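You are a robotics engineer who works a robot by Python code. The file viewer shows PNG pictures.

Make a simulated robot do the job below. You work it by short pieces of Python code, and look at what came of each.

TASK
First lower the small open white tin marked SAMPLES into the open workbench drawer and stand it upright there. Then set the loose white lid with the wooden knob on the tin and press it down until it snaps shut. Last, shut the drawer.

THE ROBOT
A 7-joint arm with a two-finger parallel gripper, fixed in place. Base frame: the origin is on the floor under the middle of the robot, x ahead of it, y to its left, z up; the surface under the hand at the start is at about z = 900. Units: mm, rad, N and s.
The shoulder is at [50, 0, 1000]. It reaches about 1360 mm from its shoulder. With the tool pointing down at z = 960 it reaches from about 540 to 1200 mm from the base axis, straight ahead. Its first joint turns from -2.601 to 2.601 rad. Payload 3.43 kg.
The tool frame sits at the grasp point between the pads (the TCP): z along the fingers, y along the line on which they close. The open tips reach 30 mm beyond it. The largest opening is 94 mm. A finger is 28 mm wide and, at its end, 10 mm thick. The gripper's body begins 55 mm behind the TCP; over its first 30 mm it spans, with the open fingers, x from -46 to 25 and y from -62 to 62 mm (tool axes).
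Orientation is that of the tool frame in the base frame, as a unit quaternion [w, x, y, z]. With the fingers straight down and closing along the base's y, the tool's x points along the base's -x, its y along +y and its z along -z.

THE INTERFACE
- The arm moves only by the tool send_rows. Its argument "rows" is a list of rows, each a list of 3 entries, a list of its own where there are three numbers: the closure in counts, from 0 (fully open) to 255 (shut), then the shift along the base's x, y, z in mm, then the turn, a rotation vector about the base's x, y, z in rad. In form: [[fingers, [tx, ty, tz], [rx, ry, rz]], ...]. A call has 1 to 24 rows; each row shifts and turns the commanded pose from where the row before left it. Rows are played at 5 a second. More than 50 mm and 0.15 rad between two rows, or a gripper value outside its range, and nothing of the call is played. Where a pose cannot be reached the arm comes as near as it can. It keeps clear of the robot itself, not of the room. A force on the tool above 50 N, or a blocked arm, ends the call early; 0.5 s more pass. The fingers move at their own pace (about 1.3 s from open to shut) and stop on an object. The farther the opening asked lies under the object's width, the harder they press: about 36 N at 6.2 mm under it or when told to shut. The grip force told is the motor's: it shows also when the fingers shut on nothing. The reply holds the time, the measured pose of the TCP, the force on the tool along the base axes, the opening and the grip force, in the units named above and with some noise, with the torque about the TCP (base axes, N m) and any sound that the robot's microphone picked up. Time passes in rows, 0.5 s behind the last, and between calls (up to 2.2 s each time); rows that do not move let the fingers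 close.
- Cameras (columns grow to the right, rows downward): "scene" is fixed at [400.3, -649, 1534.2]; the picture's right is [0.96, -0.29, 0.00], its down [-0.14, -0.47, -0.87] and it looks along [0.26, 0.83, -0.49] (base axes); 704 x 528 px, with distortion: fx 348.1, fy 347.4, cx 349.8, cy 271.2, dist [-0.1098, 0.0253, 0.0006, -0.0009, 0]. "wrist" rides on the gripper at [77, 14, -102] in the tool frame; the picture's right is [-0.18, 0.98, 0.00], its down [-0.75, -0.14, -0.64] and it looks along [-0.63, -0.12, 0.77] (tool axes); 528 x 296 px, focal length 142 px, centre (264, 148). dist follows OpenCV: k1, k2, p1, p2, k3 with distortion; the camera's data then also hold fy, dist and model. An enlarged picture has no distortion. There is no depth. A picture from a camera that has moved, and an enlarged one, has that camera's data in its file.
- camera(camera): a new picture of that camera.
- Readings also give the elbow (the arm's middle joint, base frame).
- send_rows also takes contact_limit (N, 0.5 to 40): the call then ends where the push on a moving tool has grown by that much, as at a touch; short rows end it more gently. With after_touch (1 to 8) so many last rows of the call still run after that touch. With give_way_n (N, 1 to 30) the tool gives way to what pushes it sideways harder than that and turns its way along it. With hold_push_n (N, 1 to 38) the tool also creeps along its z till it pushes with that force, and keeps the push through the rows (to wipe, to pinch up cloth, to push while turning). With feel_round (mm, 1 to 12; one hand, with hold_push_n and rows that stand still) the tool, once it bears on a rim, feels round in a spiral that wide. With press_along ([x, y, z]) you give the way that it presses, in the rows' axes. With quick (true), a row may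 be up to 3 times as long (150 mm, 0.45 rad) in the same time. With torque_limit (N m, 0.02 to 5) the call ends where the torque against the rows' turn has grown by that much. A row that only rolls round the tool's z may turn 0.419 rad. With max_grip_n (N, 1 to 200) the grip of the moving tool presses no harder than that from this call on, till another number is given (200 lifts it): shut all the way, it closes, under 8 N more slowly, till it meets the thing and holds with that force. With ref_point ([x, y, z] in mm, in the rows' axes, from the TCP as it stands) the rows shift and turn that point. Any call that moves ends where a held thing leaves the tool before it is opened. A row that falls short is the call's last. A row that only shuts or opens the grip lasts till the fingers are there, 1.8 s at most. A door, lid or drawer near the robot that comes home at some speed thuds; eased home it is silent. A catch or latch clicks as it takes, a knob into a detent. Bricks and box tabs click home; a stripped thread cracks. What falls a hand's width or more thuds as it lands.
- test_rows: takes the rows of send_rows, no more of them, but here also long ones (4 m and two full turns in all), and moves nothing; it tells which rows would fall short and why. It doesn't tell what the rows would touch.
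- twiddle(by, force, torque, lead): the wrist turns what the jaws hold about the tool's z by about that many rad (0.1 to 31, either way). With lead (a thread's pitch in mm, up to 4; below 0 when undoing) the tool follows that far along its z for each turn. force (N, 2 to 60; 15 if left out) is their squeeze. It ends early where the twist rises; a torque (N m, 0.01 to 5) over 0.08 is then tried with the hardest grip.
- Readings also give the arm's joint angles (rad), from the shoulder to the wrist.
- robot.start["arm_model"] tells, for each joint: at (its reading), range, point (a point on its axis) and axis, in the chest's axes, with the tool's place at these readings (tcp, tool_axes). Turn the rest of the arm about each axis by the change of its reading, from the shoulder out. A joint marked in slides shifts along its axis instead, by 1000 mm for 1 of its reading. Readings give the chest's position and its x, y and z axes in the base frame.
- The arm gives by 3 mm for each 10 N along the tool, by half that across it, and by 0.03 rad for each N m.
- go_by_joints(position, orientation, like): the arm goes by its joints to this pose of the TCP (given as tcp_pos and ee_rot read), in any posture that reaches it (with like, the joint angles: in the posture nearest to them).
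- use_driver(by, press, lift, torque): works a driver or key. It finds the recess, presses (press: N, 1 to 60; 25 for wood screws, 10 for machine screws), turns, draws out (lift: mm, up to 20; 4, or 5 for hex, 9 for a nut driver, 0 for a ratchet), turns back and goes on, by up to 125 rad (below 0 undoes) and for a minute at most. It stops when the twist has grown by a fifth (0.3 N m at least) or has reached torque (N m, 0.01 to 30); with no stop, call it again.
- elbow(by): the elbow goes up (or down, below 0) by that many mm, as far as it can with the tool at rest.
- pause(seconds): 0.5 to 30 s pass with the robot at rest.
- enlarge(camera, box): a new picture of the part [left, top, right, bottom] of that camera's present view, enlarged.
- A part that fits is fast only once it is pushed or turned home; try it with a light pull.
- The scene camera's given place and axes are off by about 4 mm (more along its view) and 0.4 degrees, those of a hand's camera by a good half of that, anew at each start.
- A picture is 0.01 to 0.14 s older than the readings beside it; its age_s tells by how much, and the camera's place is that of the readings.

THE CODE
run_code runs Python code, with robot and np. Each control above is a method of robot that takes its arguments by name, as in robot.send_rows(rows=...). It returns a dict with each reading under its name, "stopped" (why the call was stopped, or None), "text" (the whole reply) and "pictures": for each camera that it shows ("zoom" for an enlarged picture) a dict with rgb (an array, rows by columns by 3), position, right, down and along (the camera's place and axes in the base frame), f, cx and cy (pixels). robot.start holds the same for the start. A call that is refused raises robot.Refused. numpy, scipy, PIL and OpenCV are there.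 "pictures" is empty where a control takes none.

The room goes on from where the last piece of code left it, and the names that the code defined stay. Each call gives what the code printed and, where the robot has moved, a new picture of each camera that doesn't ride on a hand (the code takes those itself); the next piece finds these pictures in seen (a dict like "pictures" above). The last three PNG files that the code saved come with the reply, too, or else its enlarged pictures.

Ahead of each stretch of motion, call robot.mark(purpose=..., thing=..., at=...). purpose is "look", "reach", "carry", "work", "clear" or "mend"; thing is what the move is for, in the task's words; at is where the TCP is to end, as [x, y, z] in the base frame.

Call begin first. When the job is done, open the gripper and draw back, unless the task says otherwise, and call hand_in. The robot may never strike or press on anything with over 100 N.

Request:
begin()

```text
The code runs in /workdir/runs/start0.
t: 0.0
tcp_pos: [158.4, 974.3, 1182.7]
ee_rot: [0.0, 0.0, 1.0, 0.001]
ft_force: [0.0, 1.1, -0.6]
moment: [-0.01, 0.06, -0.01]
grip_width: 93.9
grip_force: 0.1
joint angles: [-1.461, 1.943, 0.272, 0.281, 0.0, -1.943, 1.461]
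elbow: [147.6, 884.7, 1346.7]
chest position: [-1.1, 1.3, 999.2]
chest axes: [[1.0, 0.0, 0.0], [0.0, 1.0, 0.0], [0.0, 0.0, 1.0]]
at 0 s; pictures: scene
```

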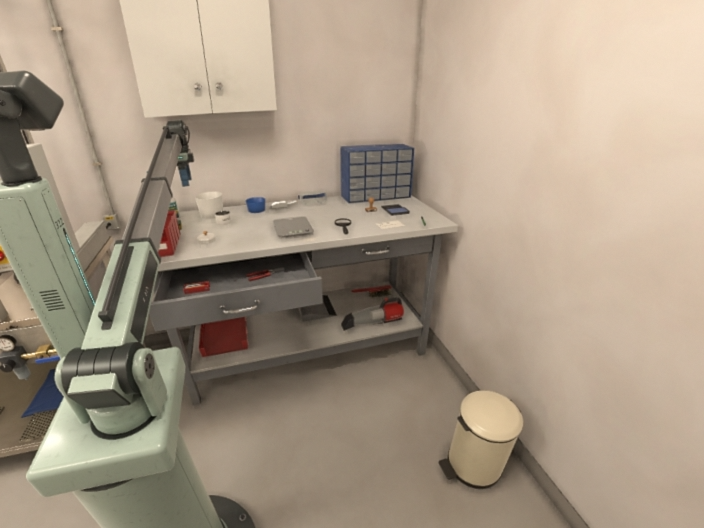

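```python
import numpy as np, json
from PIL import Image
print(robot.start.keys())
print(robot.start['arm_model'])
print(robot.start['text'])
def save(p,name,scale=1):
    im=Image.fromarray(np.asarray(p['rgb']).astype(np.uint8))
    if scale!=1: im=im.resize((int(im.width*scale),int(im.height*scale)),Image.LANCZOS)
    im.save(name)
r=robot.camera(camera='wrist'); w0=r['pictures']['wrist']; save(w0,'w0.png',2)
print({k:v for k,v in w0.items() if k!='rgb'})
r=robot.enlarge(camera='scene',box=[160,170,280,260]); z0=r['pictures']['zoom']; save(z0,'z0.png')
print({k:v for k,v in z0.items() if k!='rgb'}, z0['rgb'].shape)
r=robot.enlarge(camera='scene',box=[140,220,340,370]); z1=r['pictures']['zoom']; save(z1,'z1.png')
print({k:v for k,v in z1.items() if k!='rgb'})
```

```text
dict_keys(['stopped', 'text', 't', 'tcp_pos', 'ee_rot', 'ft_force', 'moment', 'grip_width', 'grip_force', 'joint angles', 'elbow', 'chest position', 'chest axes', 'pictures', 'arm_model'])
{'at': [-1.46067, 1.94342, 0.27227, 0.281, 0.0, -1.94325, 1.46067], 'range': [[-2.56563, 2.56563], [0.66323, 2.40855], [0.0, 0.33161], [0.0, 0.33161], [-2.86234, 2.86234], [-2.00713, 2.00713], [-3.00197, 3.00197]], 'point': [[50.0, 0.0, -130.0], [50.0, 0.0, 0.0], [116.8, 603.9, 237.5], [147.6, 882.5, 347.0], [147.6, 882.5, 347.0], [157.8, 975.1, 383.4], [157.8, 975.1, 318.4]], 'axis': [[0.0, 0.0, -1.0], [0.9939, -0.1099, 0.0], [0.1023, 0.9258, 0.364], [0.1023, 0.9258, 0.364], [0.1023, 0.9258, 0.364], [0.9939, -0.1099, 0.0], [0.0, 0.0001, -1.0]], 'slides': [False, False, True, True, False, False, False], 'tcp': [157.8, 975.1, 183.4], 'tool_axes': [[-1.0, 0.0, 0.0], [0.0, 1.0, 0.0001], [0.0, 0.0001, -1.0]]}
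t: 0.0
tcp_pos: [158.4, 974.3, 1182.7]
ee_rot: [0.0, 0.0, 1.0, 0.001]
ft_force: [0.0, 1.1, -0.6]
moment: [-0.01, 0.06, -0.01]
grip_width: 93.9
grip_force: 0.1
joint angles: [-1.461, 1.943, 0.272, 0.281, 0.0, -1.943, 1.461]
elbow: [147.6, 884.7, 1346.7]
chest position: [-1.1, 1.3, 999.2]
chest axes: [[1.0, 0.0, 0.0], [0.0, 1.0, 0.0], [0.0, 0.0, 1.0]]
{'position': array([  80.5,  990.2, 1284.6]), 'right': array([1.846e-01, 9.828e-01, 4.000e-04]), 'down': array([ 0.754 , -0.1419,  0.6413]), 'along': array([ 0.6303, -0.1182, -0.7672]), 'f': 141.7, 'cx': 264.0, 'cy': 148.0, 'age_s': 0.021}
{'position': array([ 400.3, -649. , 1534.2]), 'right': array([ 0.9558, -0.294 ,  0.    ]), 'down': array([-0.1441, -0.4685, -0.8716]), 'along': array([ 0.2563,  0.8331, -0.4902]), 'f': 1919.8, 'cx': 1090.2, 'cy': 585.3, 'age_s': 0.085} (525, 704, 3)
{'position': array([ 400.3, -649. , 1534.2]), 'right': array([ 0.9558, -0.294 ,  0.    ]), 'down': array([-0.1441, -0.4685, -0.8716]), 'along': array([ 0.2563,  0.8331, -0.4902]), 'f': 1162.3, 'cx': 735.2, 'cy': 178.6, 'age_s': 0.085}
at 0 s; pictures: w0.png, z0.png, z1.png
```

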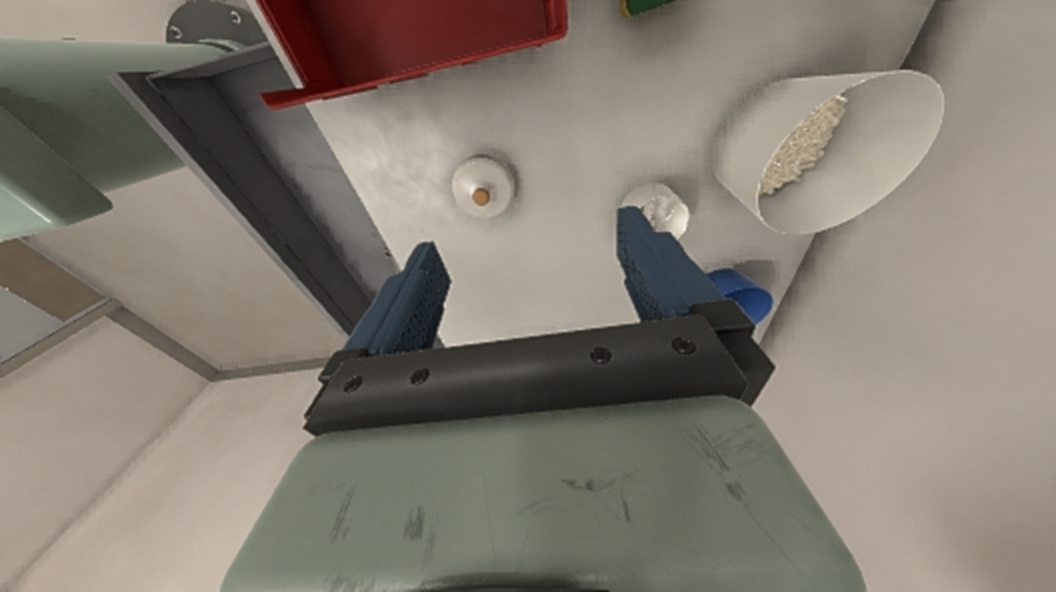

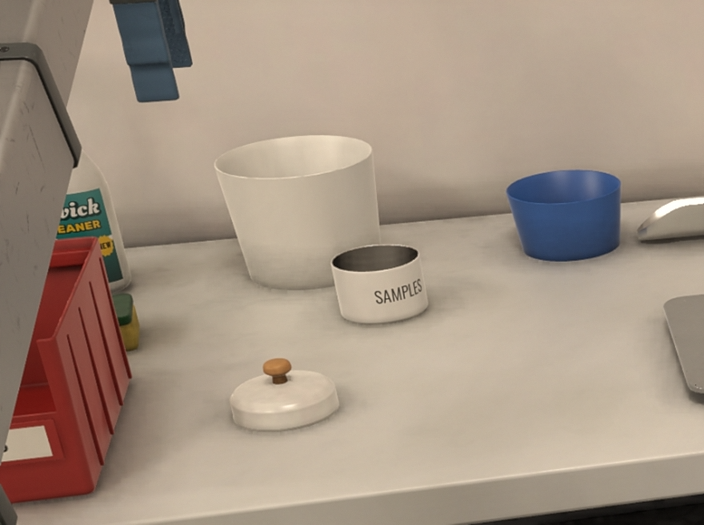

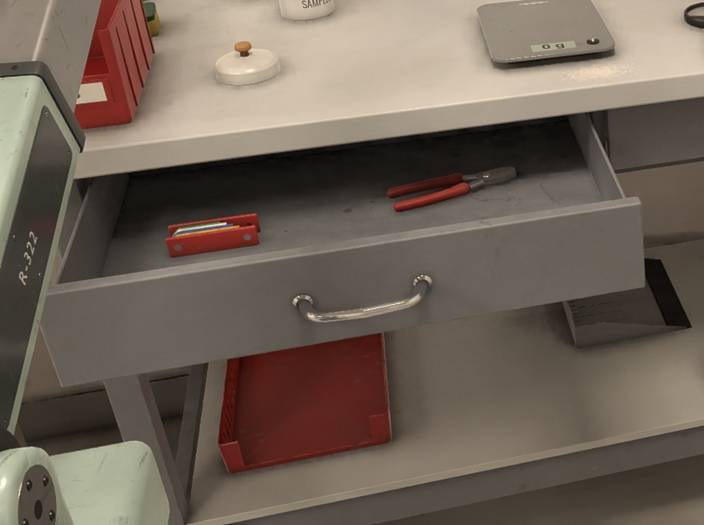

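```python
def ray(p,u,v):
    d=np.array(p['along'])+np.array(p['right'])*(u-p['cx'])/p['f']+np.array(p['down'])*(v-p['cy'])/p.get('fy',p['f'])
    return np.array(p['position'],float), d/np.linalg.norm(d)
def onz(p,u,v,z):
    o,d=ray(p,u,v); return o+d*(z-o[2])/d[2]
def ony(p,u,v,y):
    o,d=ray(p,u,v); return o+d*(y-o[1])/d[1]
def proj(p,X):
    X=np.atleast_2d(X)-np.array(p['position']); z=X@p['along']
    return np.c_[p['cx']+p['f']*(X@p['right'])/z, p['cy']+p.get('fy',p['f'])*(X@p['down'])/z]
def tri(obs):
    A=np.zeros((3,3));b=np.zeros(3)
    rs=[ray(*o) for o in obs]
    for o,d in rs:
        M=np.eye(3)-np.outer(d,d);A+=M;b+=M@o
    X=np.linalg.solve(A,b)
    return X,[round(float(np.linalg.norm(np.cross(X-o,d))),1) for o,d in rs]
np.set_printoptions(precision=2,suppress=True)
def zoom(cam,box,name=None):
    p=robot.enlarge(camera=cam,box=box)['pictures']['zoom']
    if name: save(p,name)
    return p
zt=zoom('scene',[192,202,240,248],'zt.png')
wl=zoom('wrist',[210,65,280,125],'wl.png')
wt=zoom('wrist',[295,75,365,135],'wt.png')
for p in (zt,wl,wt): print({k:v for k,v in p.items() if k!='rgb'}, p['rgb'].shape)
```

```text
{'position': array([ 400.3, -649. , 1534.2]), 'right': array([ 0.96, -0.29,  0.  ]), 'down': array([-0.14, -0.47, -0.87]), 'along': array([ 0.26,  0.83, -0.49]), 'f': 3826.7, 'cx': 1851.7, 'cy': 783.4, 'age_s': 0.085} (525, 704, 3)
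{'position': array([  80.5,  990.2, 1284.6]), 'right': array([0.18, 0.98, 0.  ]), 'down': array([ 0.75, -0.14,  0.64]), 'along': array([ 0.63, -0.12, -0.77]), 'f': 699.2, 'cx': 357.7, 'cy': 409.5, 'age_s': 0.021} (296, 528, 3)
{'position': array([  80.5,  990.2, 1284.6]), 'right': array([0.18, 0.98, 0.  ]), 'down': array([ 0.75, -0.14,  0.64]), 'along': array([ 0.63, -0.12, -0.77]), 'f': 699.2, 'cx': -61.6, 'cy': 360.1, 'age_s': 0.021} (296, 528, 3)
at 0 s; pictures: zt.png, wl.png, wt.png
```

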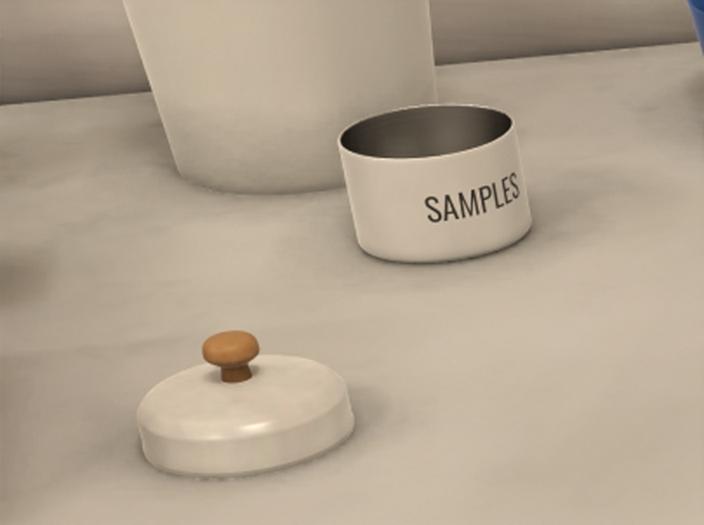

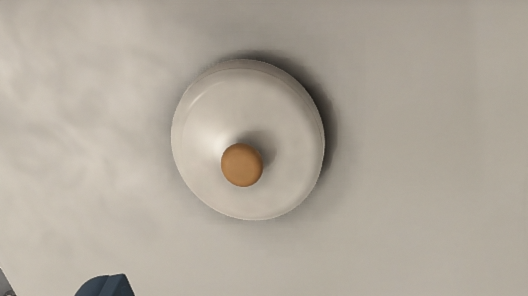

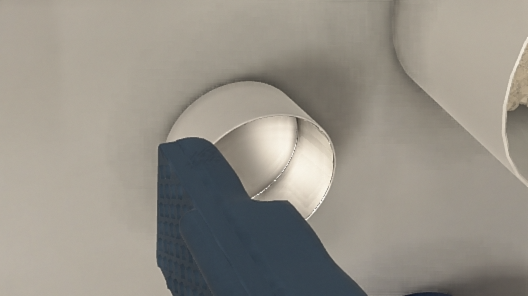

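```python
print('knob',tri([(zt,231,347),(wl,241.5,164.5)]))
for z in (895,900,905):
    print(z,'lid front bottom',onz(zt,250,474,z),'tin front bottom',onz(zt,447,261,z))
# tin rim
for z in (940,945,950):
    a=onz(zt,339,141,z);b=onz(zt,514,120,z);print(z,a,b,(a+b)/2,np.linalg.norm(a-b))
zd1=zoom('scene',[140,255,240,335],'zd1.png')
zd2=zoom('scene',[235,240,335,320],'zd2.png')
wd=zoom('wrist',[40,10,230,180],'wd.png')
for p in (zd1,zd2,wd): print({k:v for k,v in p.items() if k!='rgb'}, p['rgb'].shape)
```

```text
knob (array([198.14, 907.81, 932.88]), [1.2, 1.2])
895 lid front bottom [199.11 864.81 895.  ] tin front bottom [ 271.36 1081.49  895.  ]
900 lid front bottom [200.69 852.97 900.  ] tin front bottom [ 272.37 1067.95  900.  ]
905 lid front bottom [202.26 841.12 905.  ] tin front bottom [ 273.38 1054.42  905.  ]
940 [ 232.11 1127.24  940.  ] [ 307.71 1133.24  940.  ] [ 269.91 1130.24  940.  ] 75.84364589944863
945 [ 233.52 1112.3   945.  ] [ 308.49 1118.25  945.  ] [ 271.01 1115.27  945.  ] 75.20544625371109
950 [ 234.94 1097.35  950.  ] [ 309.27 1103.25  950.  ] [ 272.1 1100.3  950. ] 74.56724660797356
{'position': array([ 400.3, -649. , 1534.2]), 'right': array([ 0.96, -0.29,  0.  ]), 'down': array([-0.14, -0.47, -0.87]), 'along': array([ 0.26,  0.83, -0.49]), 'f': 2184.8, 'cx': 1386.3, 'cy': 106.5, 'age_s': 0.085} (525, 704, 3)
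{'position': array([ 400.3, -649. , 1534.2]), 'right': array([ 0.96, -0.29,  0.  ]), 'down': array([-0.14, -0.47, -0.87]), 'along': array([ 0.26,  0.83, -0.49]), 'f': 2248.6, 'cx': 775.3, 'cy': 204.7, 'age_s': 0.085} (525, 704, 3)
{'position': array([  80.5,  990.2, 1284.6]), 'right': array([0.18, 0.98, 0.  ]), 'down': array([ 0.75, -0.14,  0.64]), 'along': array([ 0.63, -0.12, -0.77]), 'f': 246.8, 'cx': 459.7, 'cy': 240.3, 'age_s': 0.021} (296, 528, 3)
at 0 s; pictures: zd1.png, zd2.png, wd.png
```

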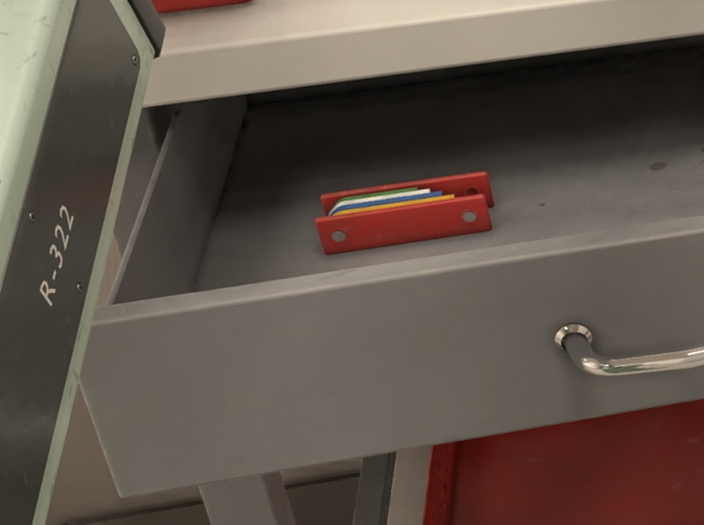

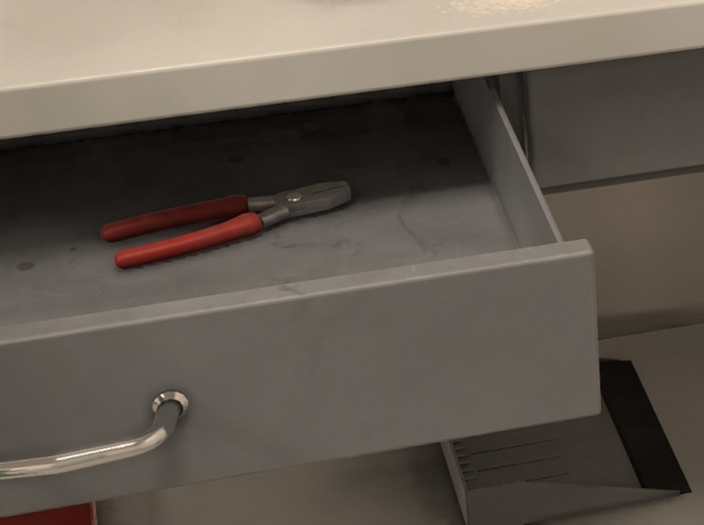

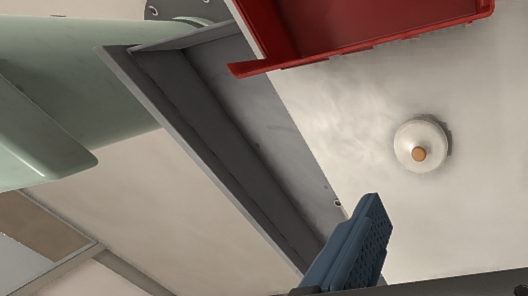

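```python
print('bench edge scene',onz(z1,85,151,900),onz(z1,700,73,900), onz(zd1,160,57,900),onz(zd2,0,90,900),onz(zd2,700,4,900))
print('bench edge wrist',onz(wd,270,78,900),onz(wd,347,215,900))
print('front top-left corner',tri([(zd1,92,321),(wd,97,47)]))
print('side/front junction',tri([(zd1,110,304),(wd,130,47)]))
for z in (840,850,860):
    print(z,'front top edge outer',onz(zd1,92,322,z),onz(zd2,592,251,z),' wrist',onz(wd,97,47,z),onz(wd,300,278,z))
    print('   inner',onz(zd1,95,309,z),onz(zd2,586,240,z),' wrist',onz(wd,106,47,z),onz(wd,304,274,z))
for z in (750,760,770,780,790):
    print(z,'floor left edge',onz(zd1,195,290,z),onz(zd1,245,110,z),'right',onz(zd2,521,246,z),onz(zd2,455,95,z),'wrist front floor',onz(wd,185,52,z),onz(wd,322,240,z))
```

```text
bench edge scene [ 28.89 713.53 900.  ] [771.31 715.91 900.  ] [ 27.   710.84 900.  ] [306.53 714.57 900.  ] [765.   711.59 900.  ]
bench edge wrist [ 78.1  737.85 900.  ] [296.87 735.17 900.  ]
front top-left corner (array([  7.73, 496.41, 849.71]), [6.5, 6.5])
side/front junction (array([ 11.38, 528.48, 838.87]), [3.5, 3.5])
840 front top edge outer [  9.76 508.93 840.  ] [639.95 508.69 840.  ]  wrist [ -0.55 482.13 840.  ] [496.23 474.99 840.  ]
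   inner [  8.85 522.35 840.  ] [639.43 522.73 840.  ]  wrist [  1.8  494.67 840.  ] [483.85 494.78 840.  ]
850 front top edge outer [ 15.39 492.25 850.  ] [636.49 492.02 850.  ]  wrist [  1.27 493.55 850.  ] [486.88 486.58 850.  ]
   inner [ 14.49 505.47 850.  ] [635.99 505.85 850.  ]  wrist [  3.57 505.81 850.  ] [474.77 505.92 850.  ]
860 front top edge outer [ 21.01 475.57 860.  ] [633.04 475.34 860.  ]  wrist [  3.09 504.98 860.  ] [477.53 498.16 860.  ]
   inner [ 20.13 488.6  860.  ] [632.54 488.97 860.  ]  wrist [  5.34 516.96 860.  ] [465.7  517.06 860.  ]
750 floor left edge [ 14.79 678.95 750.  ] [ 12.31 923.77 750.  ] right [625.8  679.79 750.  ] [623.09 923.74 750.  ] wrist front floor [ 16.51 520.72 750.  ] [446.82 526.46 750.  ]
760 floor left edge [ 19.7  662.02 760.  ] [ 17.25 903.71 760.  ] right [622.92 662.84 760.  ] [620.24 903.69 760.  ] wrist front floor [ 17.71 529.5  760.  ] [439.97 535.14 760.  ]
770 floor left edge [ 24.62 645.08 770.  ] [ 22.2  883.66 770.  ] right [620.04 645.9  770.  ] [617.4  883.63 770.  ] wrist front floor [ 18.91 538.28 770.  ] [433.11 543.81 770.  ]
780 floor left edge [ 29.54 628.15 780.  ] [ 27.15 863.6  780.  ] right [617.17 628.95 780.  ] [614.56 863.58 780.  ] wrist front floor [ 20.1  547.06 780.  ] [426.26 552.49 780.  ]
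790 floor left edge [ 34.45 611.21 790.  ] [ 32.1  843.54 790.  ] right [614.29 612.01 790.  ] [611.72 843.52 790.  ] wrist front floor [ 21.3  555.84 790.  ] [419.41 561.16 790.  ]
at 0 s; pictures: none, as the robot has not moved
```

```python
zg=zoom('scene',[140,112,230,196],'zg.png')
zf=zoom('scene',[165,155,205,192],'zf.png')
wd2=zoom('wrist',[165,100,225,150],'wd2.png')
tcp=np.array(robot.start['tcp_pos'])
for sy in (-57,-47,47,57):
    print(sy,proj(zf,[tcp+[-14,sy,-30],tcp+[14,sy,-30]]))
for z in (760,770):
  print('red thing',onz(zd1,326,254,z),onz(zd1,492,230,z))
  print('pliers',onz(zd2,118,265,z),onz(zd2,102,238,z),onz(zd2,350,200,z))
  print('ring',onz(wd,337,203,z))
print('tub',onz(z0,310,289,895),onz(z0,250,275,895))
print('tub rim',tri([(z0,294,156),(w0,425,75)]))
```

```text
-57 [[331.94 425.51]
 [427.93 418.54]]
-47 [[335.67 417.42]
 [431.09 410.53]]
47 [[368.72 345.73]
 [459.06 339.54]]
57 [[372.03 338.54]
 [461.87 332.41]]
red thing [ 93.91 682.34 760.  ] [194.96 681.29 760.  ]
pliers [359.66 717.49 760.  ] [351.01 757.79 760.  ] [520.5  761.37 760.  ]
ring [338.19 634.91 760.  ]
red thing [ 97.87 665.14 770.  ] [197.61 664.11 770.  ]
pliers [360.18 699.84 770.  ] [351.65 739.62 770.  ] [518.94 743.16 770.  ]
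ring [333.28 641.68 770.  ]
tub [ 202.81 1192.86  895.  ] [ 146.48 1249.44  895.  ]
tub rim (array([ 202.13, 1273.86,  996.56]), [3.0, 3.0])
at 0 s; pictures: zg.png, zf.png, wd2.png
```

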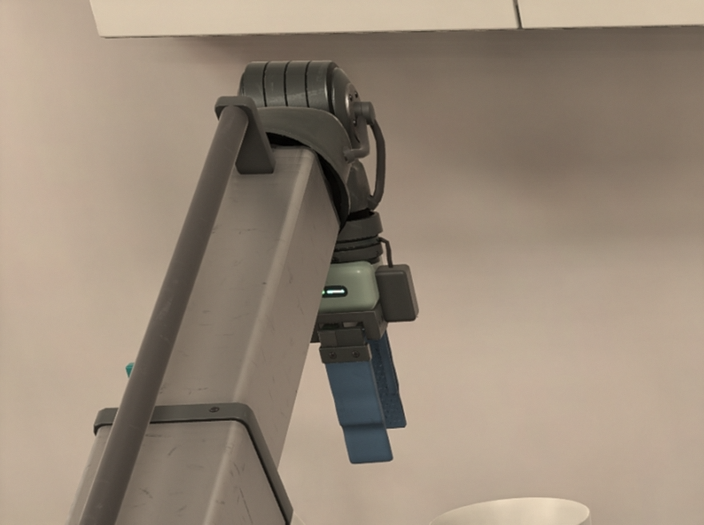

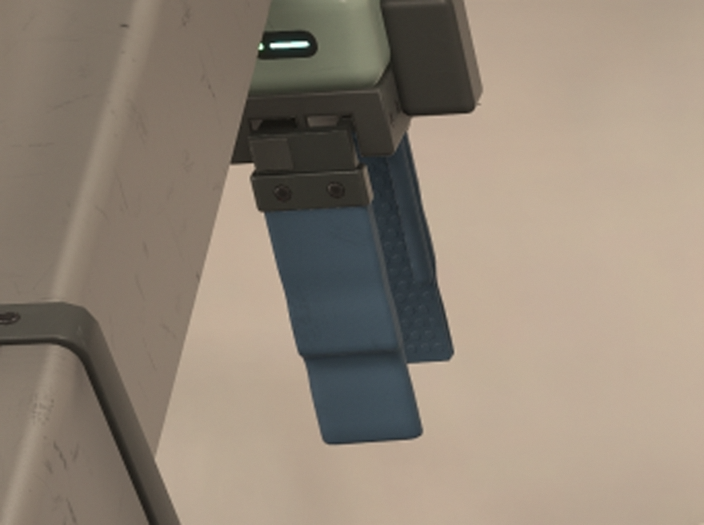

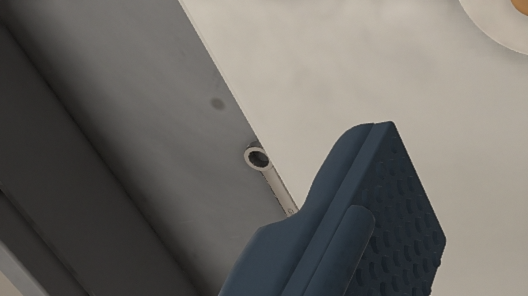

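```python
from scipy.spatial.transform import Rotation as Rot
import cv2
print(zf['f'])
_,d_obs=ray(zf,(325+423)/2,(444+436)/2); _,d_pr=ray(zf,(331.94+427.93)/2-0.3,(425.51+418.54)/2-0.5)
ax=np.cross(d_obs,d_pr); Rc=Rot.from_rotvec(ax); print(np.degrees(ax))
def cor(p):
    q=dict(p)
    for k in ('right','down','along'): q[k]=Rc.apply(p[k])
    return q
print('knob',tri([(cor(zt),231,347),(wl,241.5,164.5)]))
for z in (895,900): print('edge',onz(cor(z1),85,151,z),onz(cor(z1),700,73,z),onz(wd,270,78,z),onz(wd,347,215,z))
print('front top-left corner',tri([(cor(zd1),92,321),(wd,97,47)]))
def circ(c,r,z,n=72):
    a=np.linspace(0,2*np.pi,n,endpoint=False); return np.c_[c[0]+r*np.cos(a),c[1]+r*np.sin(a),np.full(n,z)]
def overlay(p,curves,name,scale=2,crop=None):
    im=cv2.resize(np.asarray(p['rgb']).astype(np.uint8),None,fx=scale,fy=scale,interpolation=cv2.INTER_CUBIC)
    cols=[(255,0,0),(0,255,0),(0,128,255),(255,255,0),(255,0,255)]
    for i,C in enumerate(curves):
        for u,v in proj(p,C):
            cv2.circle(im,(int(round(u*scale)),int(round(v*scale))),1,cols[i%5],-1)
    if crop: im=im[crop[1]*scale:crop[3]*scale,crop[0]*scale:crop[2]*scale]
    Image.fromarray(im).save(name)
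from scipy.optimize import least_squares
def fitcirc(obs,x0,fixz=None,fixr=None):
    def res(x):
        z=x[3] if fixz is None else fixz; r=x[2] if fixr is None else fixr
        out=[]
        for p,pts in obs:
            C=proj(p,circ(x[:2],r,z,1440))
            for u,v in pts:
                d=np.linalg.norm(C-[u,v],axis=1);i=d.argmin()
                t=C[(i+1)%len(C)]-C[i-1];t/=np.linalg.norm(t)
                out.append((u-C[i,0])*t[1]-(v-C[i,1])*t[0])
        return np.array(out)
    s=least_squares(res,x0,diff_step=1e-4); return s.x,np.round(s.fun,1)
rim_s=[(339,141),(514,120),(395,158),(445,104),(470,149),(375,116)]
rim_w=[(215,143),(250,119),(285,114),(318,125),(335,160),(325,195),(307,219)]
x,rs=fitcirc([(cor(zt),rim_s),(wt,rim_w)],[272,1110,37,945]);print(x,rs)
tin0=x
bot_s=[(380,260),(420,263),(470,258),(510,245)]
bot_w=[(180,116),(210,91),(245,81),(275,87)]
xb,rs=fitcirc([(cor(zt),bot_s),(wt,bot_w)],[272,1110,37,900],fixr=x[2]);print(xb,rs)
overlay(cor(zt),[circ(x,x[2],x[3]),circ(x,x[2],898)],'o1.png')
overlay(wt,[circ(x,x[2],x[3]),circ(x,x[2],898)],'o2.png')
```

```text
4539.7
[ 0.19  0.01 -0.1 ]
knob (array([198.75, 909.26, 937.63]), [0.9, 0.9])
edge [ 25.54 736.95 895.  ] [779.19 737.94 895.  ] [ 78.06 734.57 895.  ] [299.69 731.86 895.  ]
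edge [ 28.47 726.11 900.  ] [776.22 727.09 900.  ] [ 78.1  737.85 900.  ] [296.87 735.17 900.  ]
front top-left corner (array([  8.79, 500.4 , 853.01]), [7.0, 7.0])
[ 272.43 1123.46   37.6   948.39] [ 1.9 -2.7  2.5 -0.2  1.5  0.7  0.7 -2.1 -1.5 -1.4  0.4  2.1  1.8]
[ 272.25 1124.24 1494.81  899.41] [-0.3  0.5 -0.1 -0.2  0.  -0.1  0.   0. ]
at 0 s; pictures: o1.png, o2.png
```

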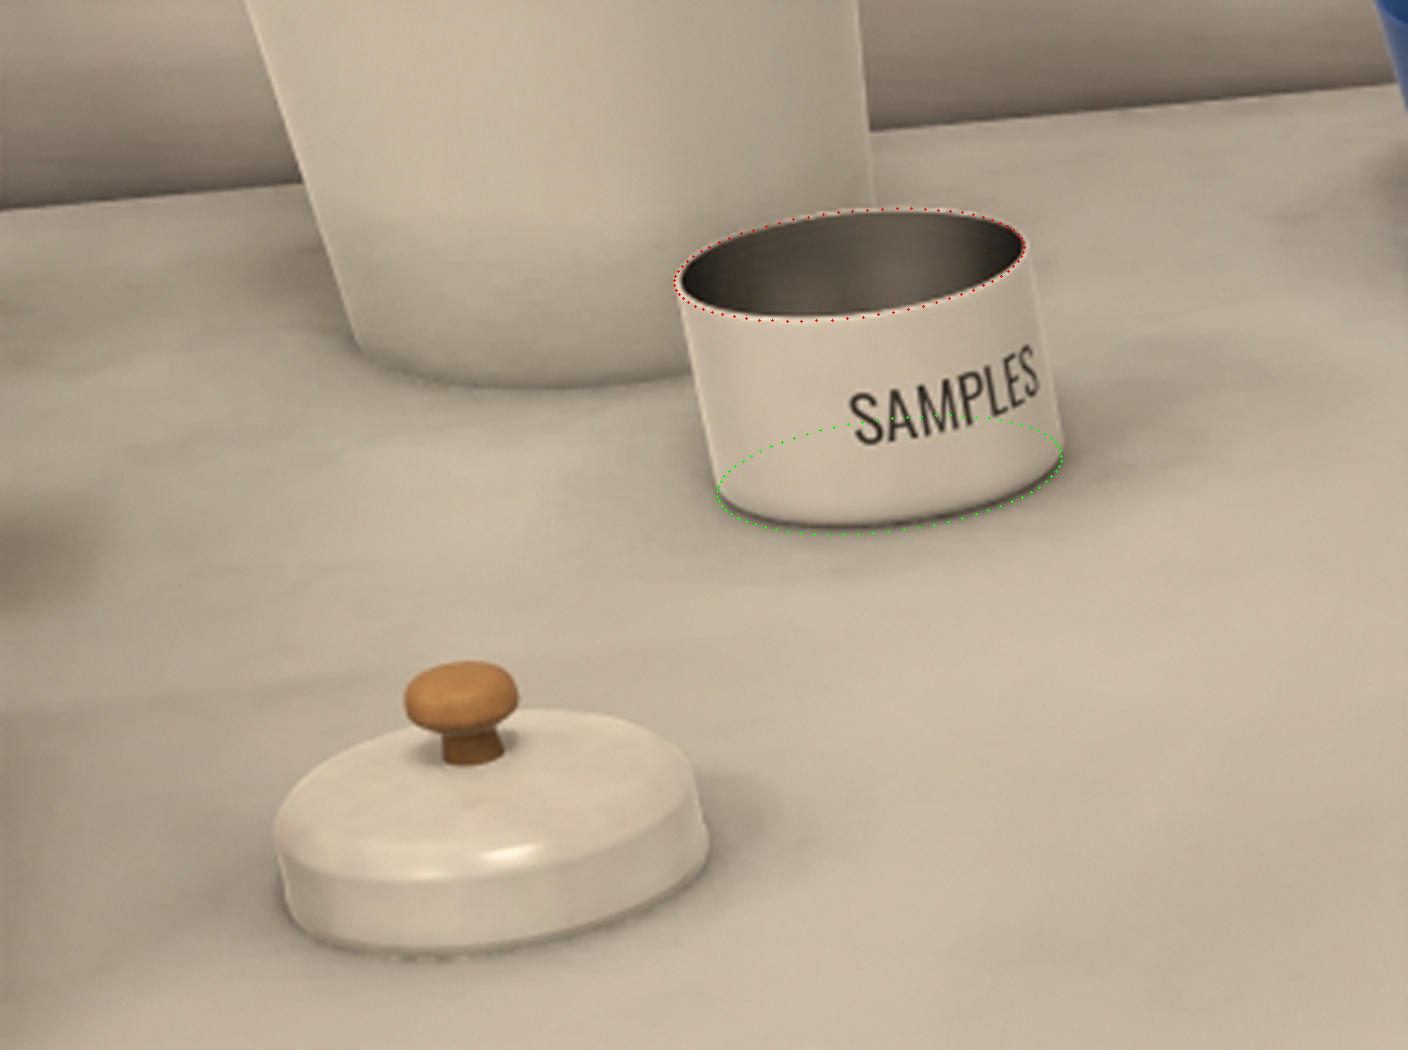

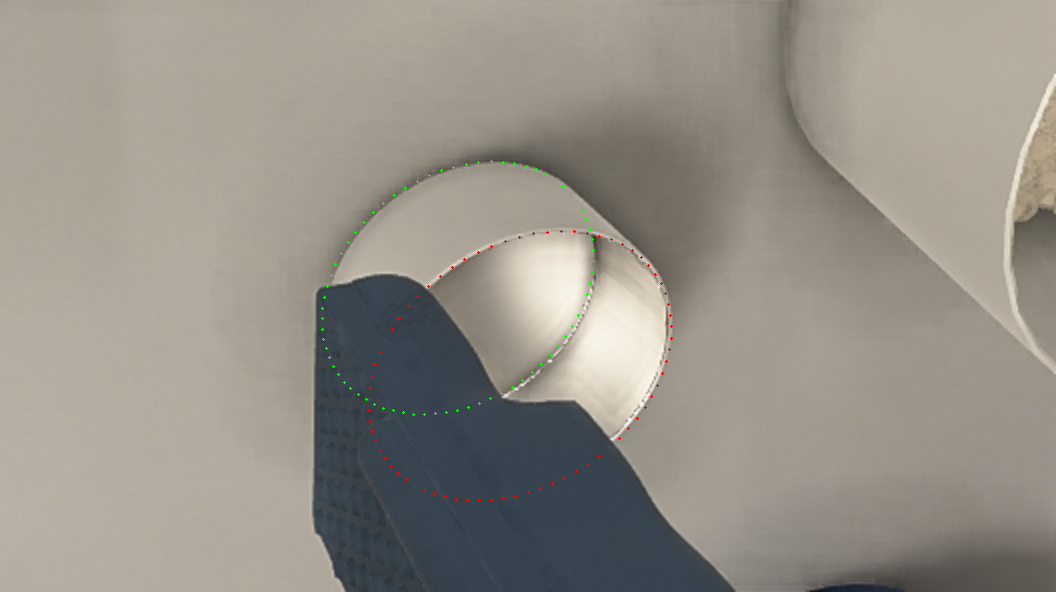

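```python
S={'r':robot.start}
def st(r,show=True):
    S['r']=r
    if show: print('t',r['t'],'pos',r['tcp_pos'],'rot',r['ee_rot'],'F',r['ft_force'],'M',r['moment'],'w',r['grip_width'],'gf',r['grip_force'],'stop',r['stopped'])
    return r
def pos(): return np.array(S['r']['tcp_pos'],float)
def path_rows(pts,g,vmax=40,n=None,g1=None,rot=(0,0,0),rad=40):
    # rounded polyline through pts, eased in and out
    pts=[np.array(p,float) for p in pts]; P=[pts[0]]
    for i in range(1,len(pts)-1):
        a,b,c=pts[i-1],pts[i],pts[i+1]
        la,lc=np.linalg.norm(a-b),np.linalg.norm(c-b)
        A=b+(a-b)/la*min(rad,la/2);C=b+(c-b)/lc*min(rad,lc/2)
        for t in np.linspace(0,1,20): P.append((1-t)**2*A+2*t*(1-t)*b+t*t*C)
    P.append(pts[-1]);P=np.array(P)
    s=np.r_[0,np.cumsum(np.linalg.norm(np.diff(P,axis=0),axis=1))];L=s[-1]
    if n is None: n=min(24,max(3,int(np.ceil(L/vmax))+2))
    w=np.minimum(1,np.minimum(np.arange(1,n+1),np.arange(n,0,-1))/3.); u=np.r_[0,np.cumsum(w)]/w.sum()
    Q=np.c_[[np.interp(u*L,s,P[:,k]) for k in range(3)]].T
    rows=[]
    for i in range(n):
        gi=g if g1 is None else int(round(g+(g1-g)*(i+1)/n))
        rows.append([gi,[round(float(v),3) for v in Q[i+1]-Q[i]],[float(v*(u[i+1]-u[i])) for v in rot]])
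    return rows
rows=path_rows([pos(),[272.4,1123.7,1050],[272.4,1123.7,1005]],0)
print(robot.test_rows(rows=rows+[[0,[0,0,-65],[0,0,0]],[0,[0,0,90],[0,0,0]],[0,[-17,-510,0],[0,0,0]],[0,[0,0,-235],[0,0,0]]])['text'])
robot.mark(purpose='reach',thing='small open white tin marked SAMPLES',at=[272.4,1123.7,941])
r=st(robot.send_rows(rows=rows)); print(r['text'])
w1=robot.camera(camera='wrist')['pictures']['wrist']; 
w1z=zoom('wrist',[190,60,340,180])
overlay(w1z,[circ(tin0,37.8,948.4),circ(tin0,37.8,899)],'o1.png')
z2=zoom('scene',[195,175,250,230],'z2.png')
```

```text
every row is in reach
t 2.4 pos [270.7, 1124.2, 1005.4] rot [0.0, 0.0, 1.0, 0.001] F [0.7, -0.3, -0.3] M [-0.01, 0.05, 0.02] w 93.9 gf 0.2 stop None
t: 2.4
tcp_pos: [270.7, 1124.2, 1005.4]
ee_rot: [0.0, 0.0, 1.0, 0.001]
ft_force: [0.7, -0.3, -0.3]
moment: [-0.01, 0.05, 0.02]
grip_width: 93.9
grip_force: 0.2
joint angles: [-1.377, 1.747, 0.328, 0.337, 0.0, -1.747, 1.377]
elbow: [253.0, 1028.3, 1187.9]
joints allow a turn about the tool's z of: [1.571, -4.363]
chest position: [-1.1, 1.3, 999.2]
chest axes: [[1.0, 0.0, 0.0], [0.0, 1.0, 0.0], [0.0, 0.0, 1.0]]
at 2 s; pictures: scene, o1.png, z2.png
```

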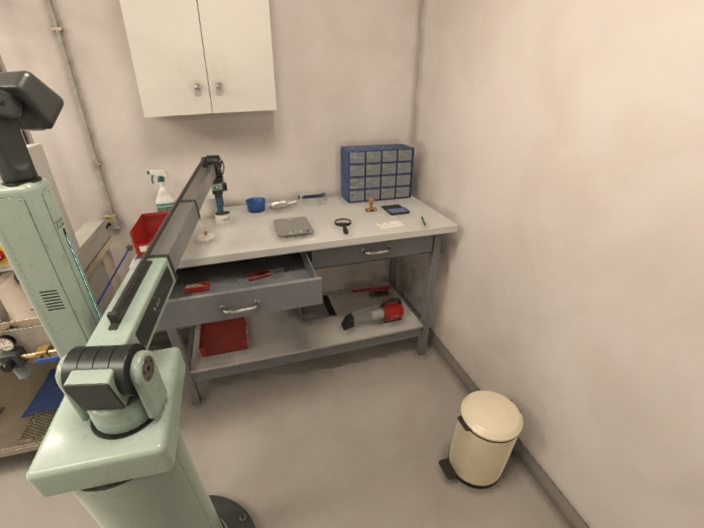

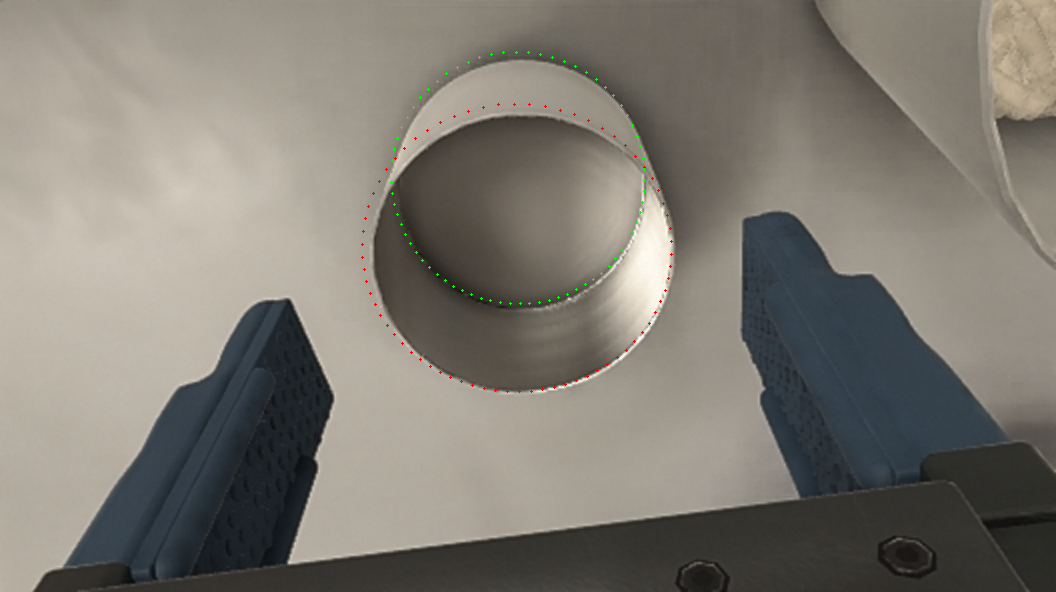

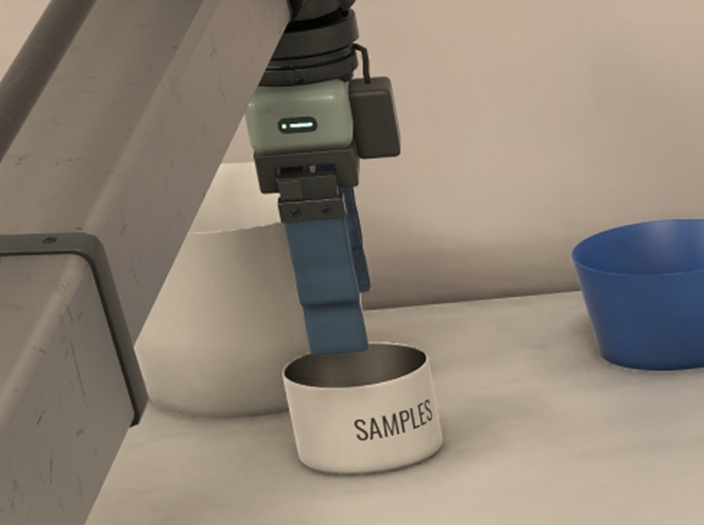

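```python
from scipy.ndimage import map_coordinates
rim_w1=[(u/2,v/2) for u,v in [(373,262),(392,178),(450,128),(520,114),(600,135),(650,178),(675,255),(650,335),(590,380),(520,393),(440,368),(390,318)]]
for obs in ([(cor(zt),rim_s),(wt,rim_w),(w1z,rim_w1)],[(wt,rim_w),(w1z,rim_w1)],[(cor(zt),rim_s),(w1z,rim_w1)]):
    print(fitcirc(obs,[272,1123,37,945]))
print(fitcirc([(w1z,rim_w1)],[272,1123,37,945],fixr=37.8))
print(w1z['position'],w1['position'])
t=pos()
for sy in (-57,47):
    print(sy,proj(cor(z2),[t+[-14,sy,-30],t+[14,sy,-30]]))
for sy in (-47,47):
    print(sy,2*proj(w1z,[t+[-14,sy,-30],t+[14,sy,-30]]))
for i in range(5):
    r=robot.camera(camera='wrist'); print(r.get('tcp_pos'),r['pictures']['wrist']['position'])
```

```text
(array([ 273.28, 1124.44,   37.3 ,  948.09]), array([-1. , -1.4,  1.9, -0.3,  1.6,  0.1, -1.8, -4.2, -3.2, -2.1,  1.2,
        3.3,  2.9,  1.7,  0.7,  1.2,  2.5,  2.4,  0.8, -0.9, -2.9, -2. ,
       -1.1,  0.4,  0.8]))
(array([ 276.06, 1124.53,   38.53,  943.17]), array([ 1.5, -2.3, -2.6, -3.3, -1.2,  1.4,  1.8,  0.6, -0.5,  0.3,  2.1,
        2.7,  1.7,  0.4, -1.7, -1.1, -0.6,  0.3,  0.1]))
(array([ 273.81, 1124.76,   37.23,  948.54]), array([-2.3, -0.1,  0.5,  0.9,  0.5,  0.9,  0.8, -0.9, -0.6,  0.9,  1.5,
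        0.6, -0.1, -1.7, -0.7, -0.1,  0.9,  0.6]))
(array([ 275.23, 1124.58,   37.  ,  946.04]), array([ 0.6, -1.3, -1.1,  0.4,  1.2,  0.5, -0.1, -1.4, -0.5,  0.2,  1. ,
        0.6]))
[ 194.8 1139.6 1107. ] [ 194.8 1139.6 1107. ]
-57 [[312.05 353.62]
 [367.99 348.31]]
47 [[317.06 293.4 ]
 [370.21 288.6 ]]
-47 [[286.02 296.06]
 [333.22 400.26]]
47 [[740.99 216.84]
 [739.34 337.66]]
None [ 194.8 1139.6 1107. ]
None [ 194.8 1139.6 1107. ]
None [ 194.8 1139.6 1107. ]
None [ 194.8 1139.6 1107. ]
None [ 194.8 1139.6 1107. ]
at 2 s; pictures: none, as the robot has not moved
```

```python
cmd=np.array([271.8,1124.5,1005.5])   # best estimate of the commanded place
def go(pts,g,**kw):
    global cmd
    sk={k:kw.pop(k) for k in list(kw) if k in('contact_limit','max_grip_n')}
    extra=kw.pop('extra',[]); pre=kw.pop('pre',[])
    rows=pre+path_rows([cmd]+list(pts),g,**kw)+extra
    r=st(robot.send_rows(rows=rows,**sk))
    cmd=np.array(pts[-1],float) if r['stopped'] is None else pos()
    return r
Z=[0,0,0]
r=go([[274.2,1124.7,941]],0,n=5)
w2z=zoom('wrist',[170,70,350,200],'w2z.png')
z3=zoom('scene',[200,190,245,232],'z3.png')
```

```text
t 3.8 pos [275.1, 1125.0, 941.6] rot [0.0, 0.0, 1.0, 0.001] F [-0.1, 0.6, 0.6] M [-0.04, -0.01, -0.01] w 93.9 gf 0.0 stop None
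at 4 s; pictures: scene, w2z.png, z3.png
```

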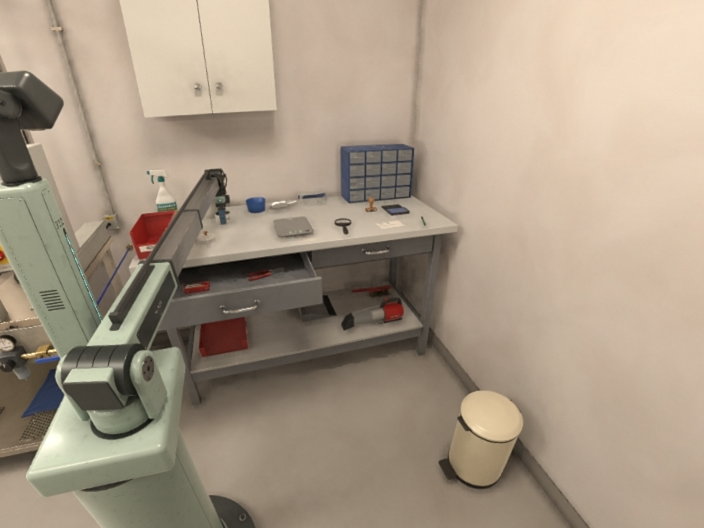

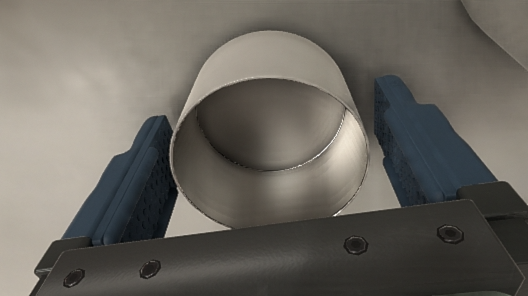

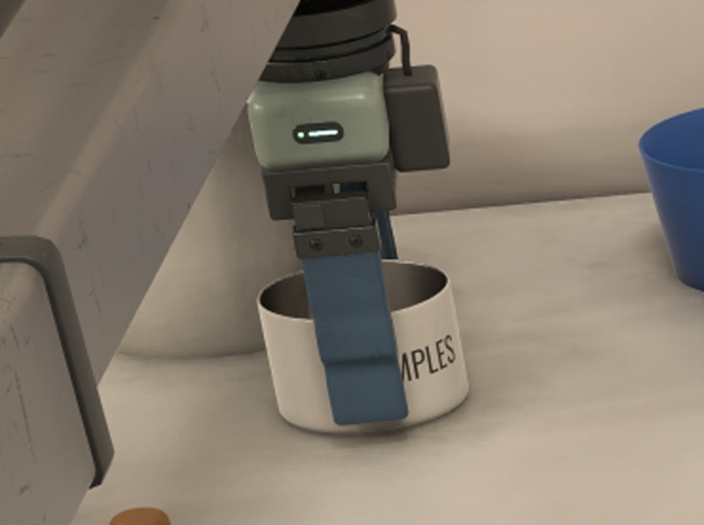

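```python
r=st(robot.send_rows(rows=[[255,Z,Z]],max_grip_n=20))
w3z=zoom('wrist',[210,75,320,170],'w3z.png')
z4=zoom('scene',[200,190,245,232],'z4.png')
save(w3z,'w3z.png',2)
print({k:v for k,v in w3z.items() if k!='rgb'})
```

```text
t 5.2 pos [275.1, 1124.8, 941.7] rot [0.0, 0.0, 1.0, 0.002] F [-0.5, -0.2, -0.5] M [-0.02, 0.04, 0.0] w 76.5 gf 17.5 stop None
{'position': array([ 197.7, 1139.3, 1042.7]), 'right': array([0.18, 0.98, 0.  ]), 'down': array([ 0.75, -0.14,  0.64]), 'along': array([ 0.63, -0.12, -0.77]), 'f': 441.6, 'cx': 260.9, 'cy': 227.5, 'age_s': 0.027}
at 5 s; pictures: scene, z4.png, w3z.png
```

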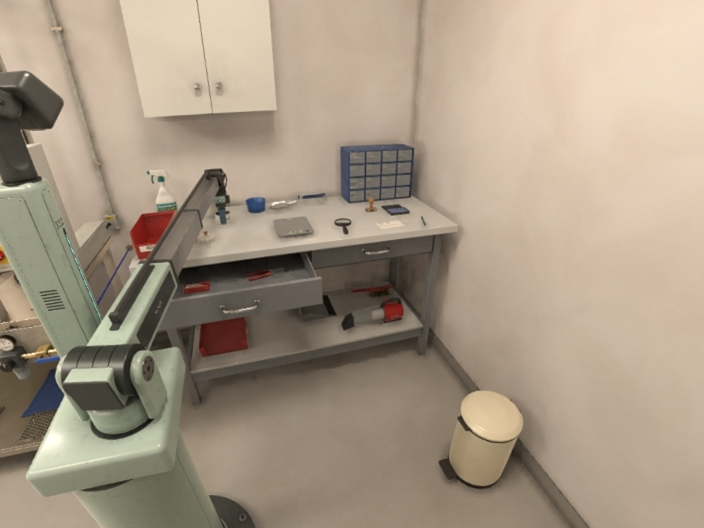

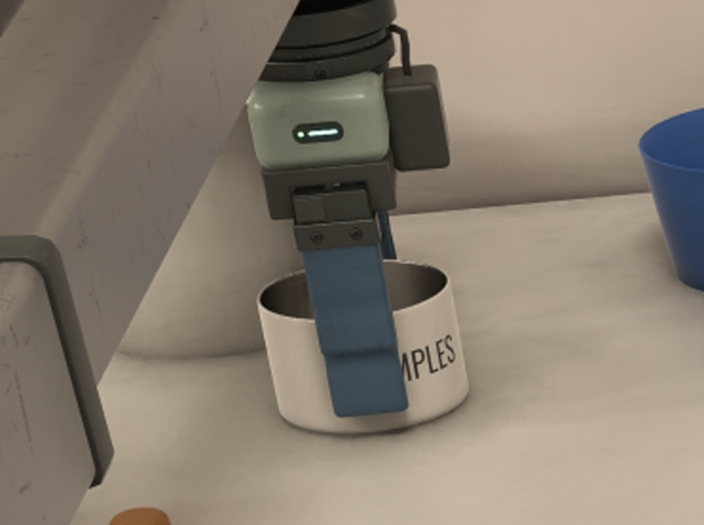

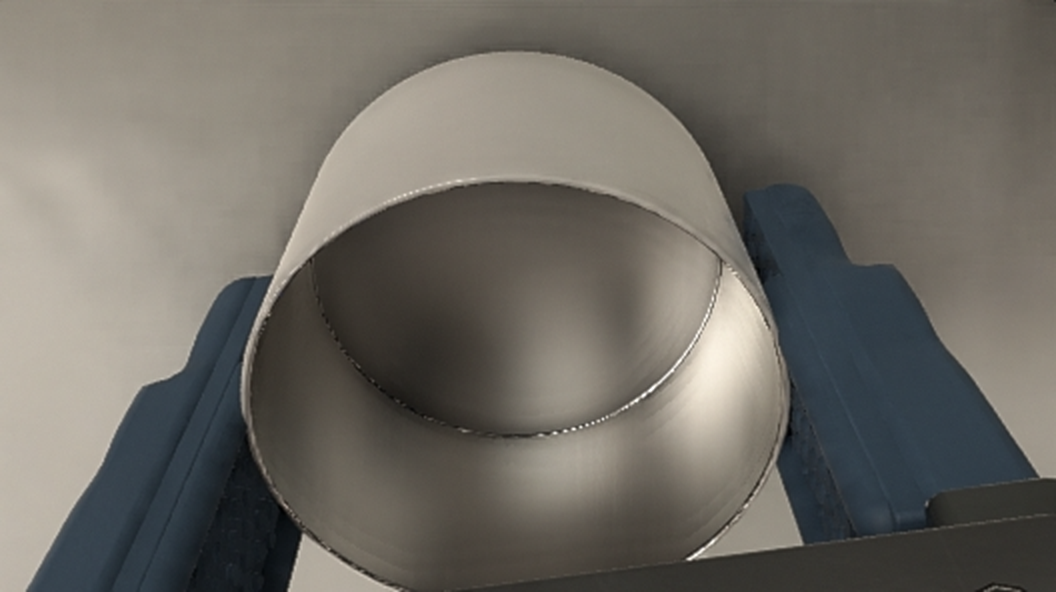

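```python
t0=np.array(robot.start['tcp_pos'])
for u,v in [(150,224),(372,200),(110,295),(432,295),(152,210),(386,184)]:
    o,d=ray(w0,u,v); print((o+d*(t0[0]-25-o[0])/d[0])-t0)
robot.mark(purpose='carry',thing='small open white tin marked SAMPLES',at=[256,615,805])
r=go([[274.2,1124.7,1012],[256,615,1012],[256,615,945]],255,rad=55,vmax=42)
w4=robot.camera(camera='wrist')['pictures']['wrist']; save(w4,'w4.png',2)
z5=zoom('scene',[150,200,300,330],'z5.png')
```

```text
[-25.   -42.9   76.62]
[-25.    45.12  75.06]
[-25.   -42.31  97.43]
[-25.    45.08  98.61]
[-25.   -46.28  70.27]
[-25.    53.22  69.33]
t 9.1 pos [256.9, 616.4, 945.1] rot [0.0, 0.0, 1.0, 0.002] F [0.0, 0.3, -0.8] M [0.01, -0.02, 0.01] w 76.4 gf 17.0 stop None
at 9 s; pictures: scene, w4.png, z5.png
```

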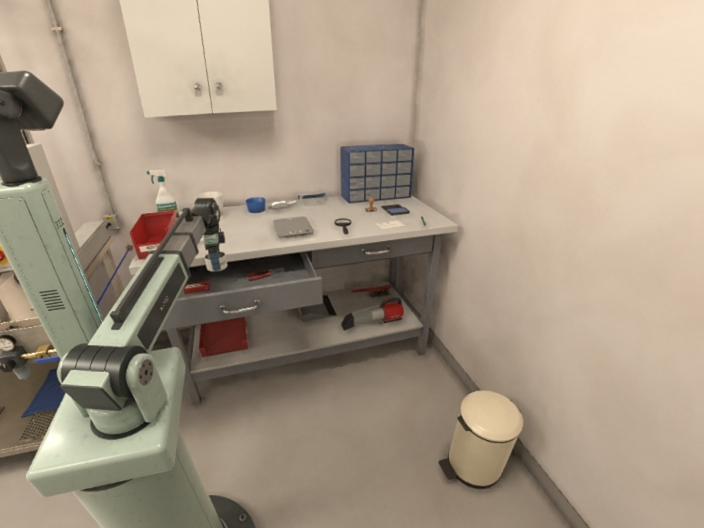

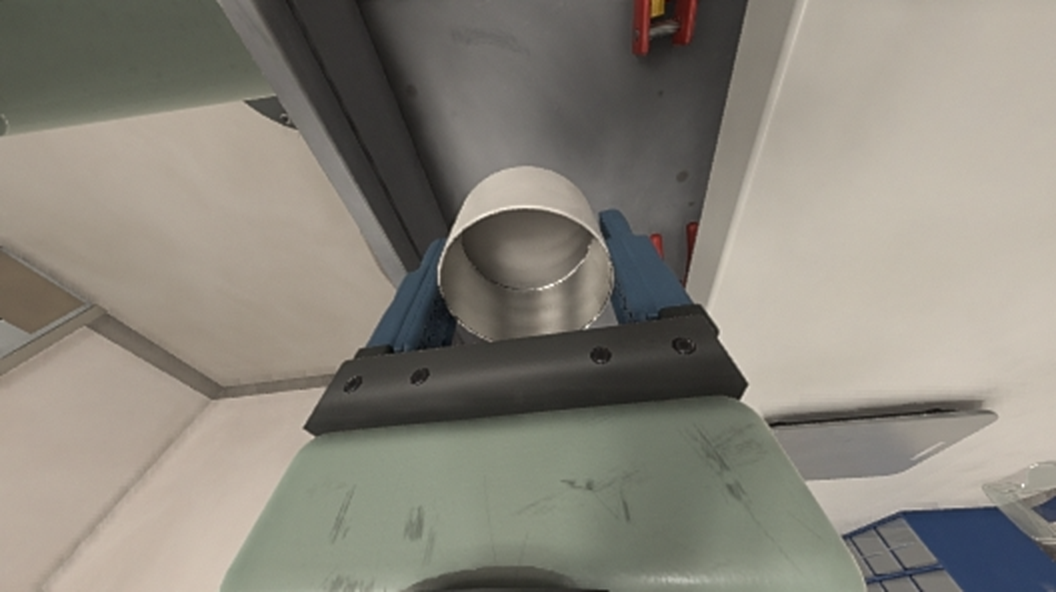

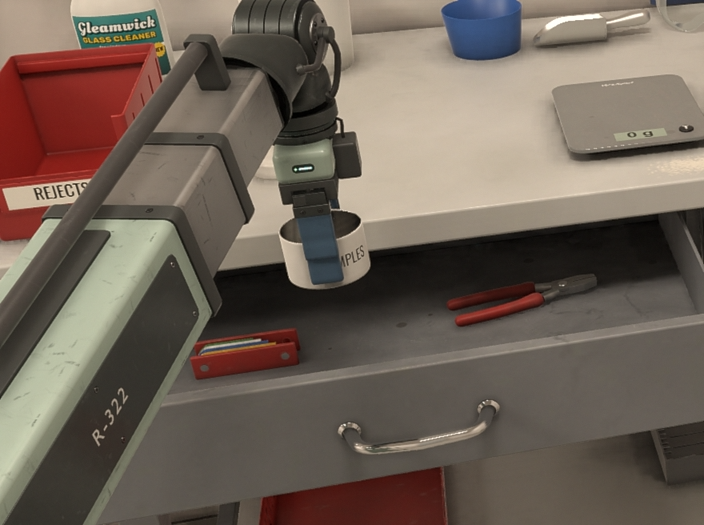

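```python
print('stain',tri([(w4,341.2,88.2),(cor(zd1),658,166)]))
print('small stain',tri([(w4,330.3,46.7),(cor(zd1),542,204)]))
for z in (760,770): print(z,onz(wd2,217,104,z),onz(wd2,257,158,z),onz(w4,205.5,46,z),'redthing',onz(w4,320,27,z+20), 'front floor edge',onz(w4,180,0,z),onz(w4,224,113,z))
print('bench edge',onz(w4,402,0,899),onz(w4,355,150,899))
print('front top',onz(w4,109,0,853),onz(w4,123,0,853))
overlay(w4,[circ([256,615],38.3,765),circ([256,615],38.3,814)],'o1.png')
```

```text
stain (array([300.23, 769.66, 746.32]), [0.3, 0.3])
small stain (array([223.77, 739.55, 746.93]), [0.0, 0.0])
760 [293.86 630.12 760.  ] [338.87 635.81 760.  ] [183.17 532.56 760.  ] redthing [192.36 710.49 780.  ] front floor edge [127.33 520.68 760.  ] [302.07 519.37 760.  ]
770 [289.79 636.98 770.  ] [333.95 642.57 770.  ] [183.06 535.99 770.  ] redthing [191.89 707.51 790.  ] front floor edge [129.17 524.53 770.  ] [297.82 523.25 770.  ]
bench edge [182.42 732.61 899.  ] [328.56 731.02 899.  ]
front top [132.02 490.04 853.  ] [134.46 503.12 853.  ]
at 9 s; pictures: o1.png
```

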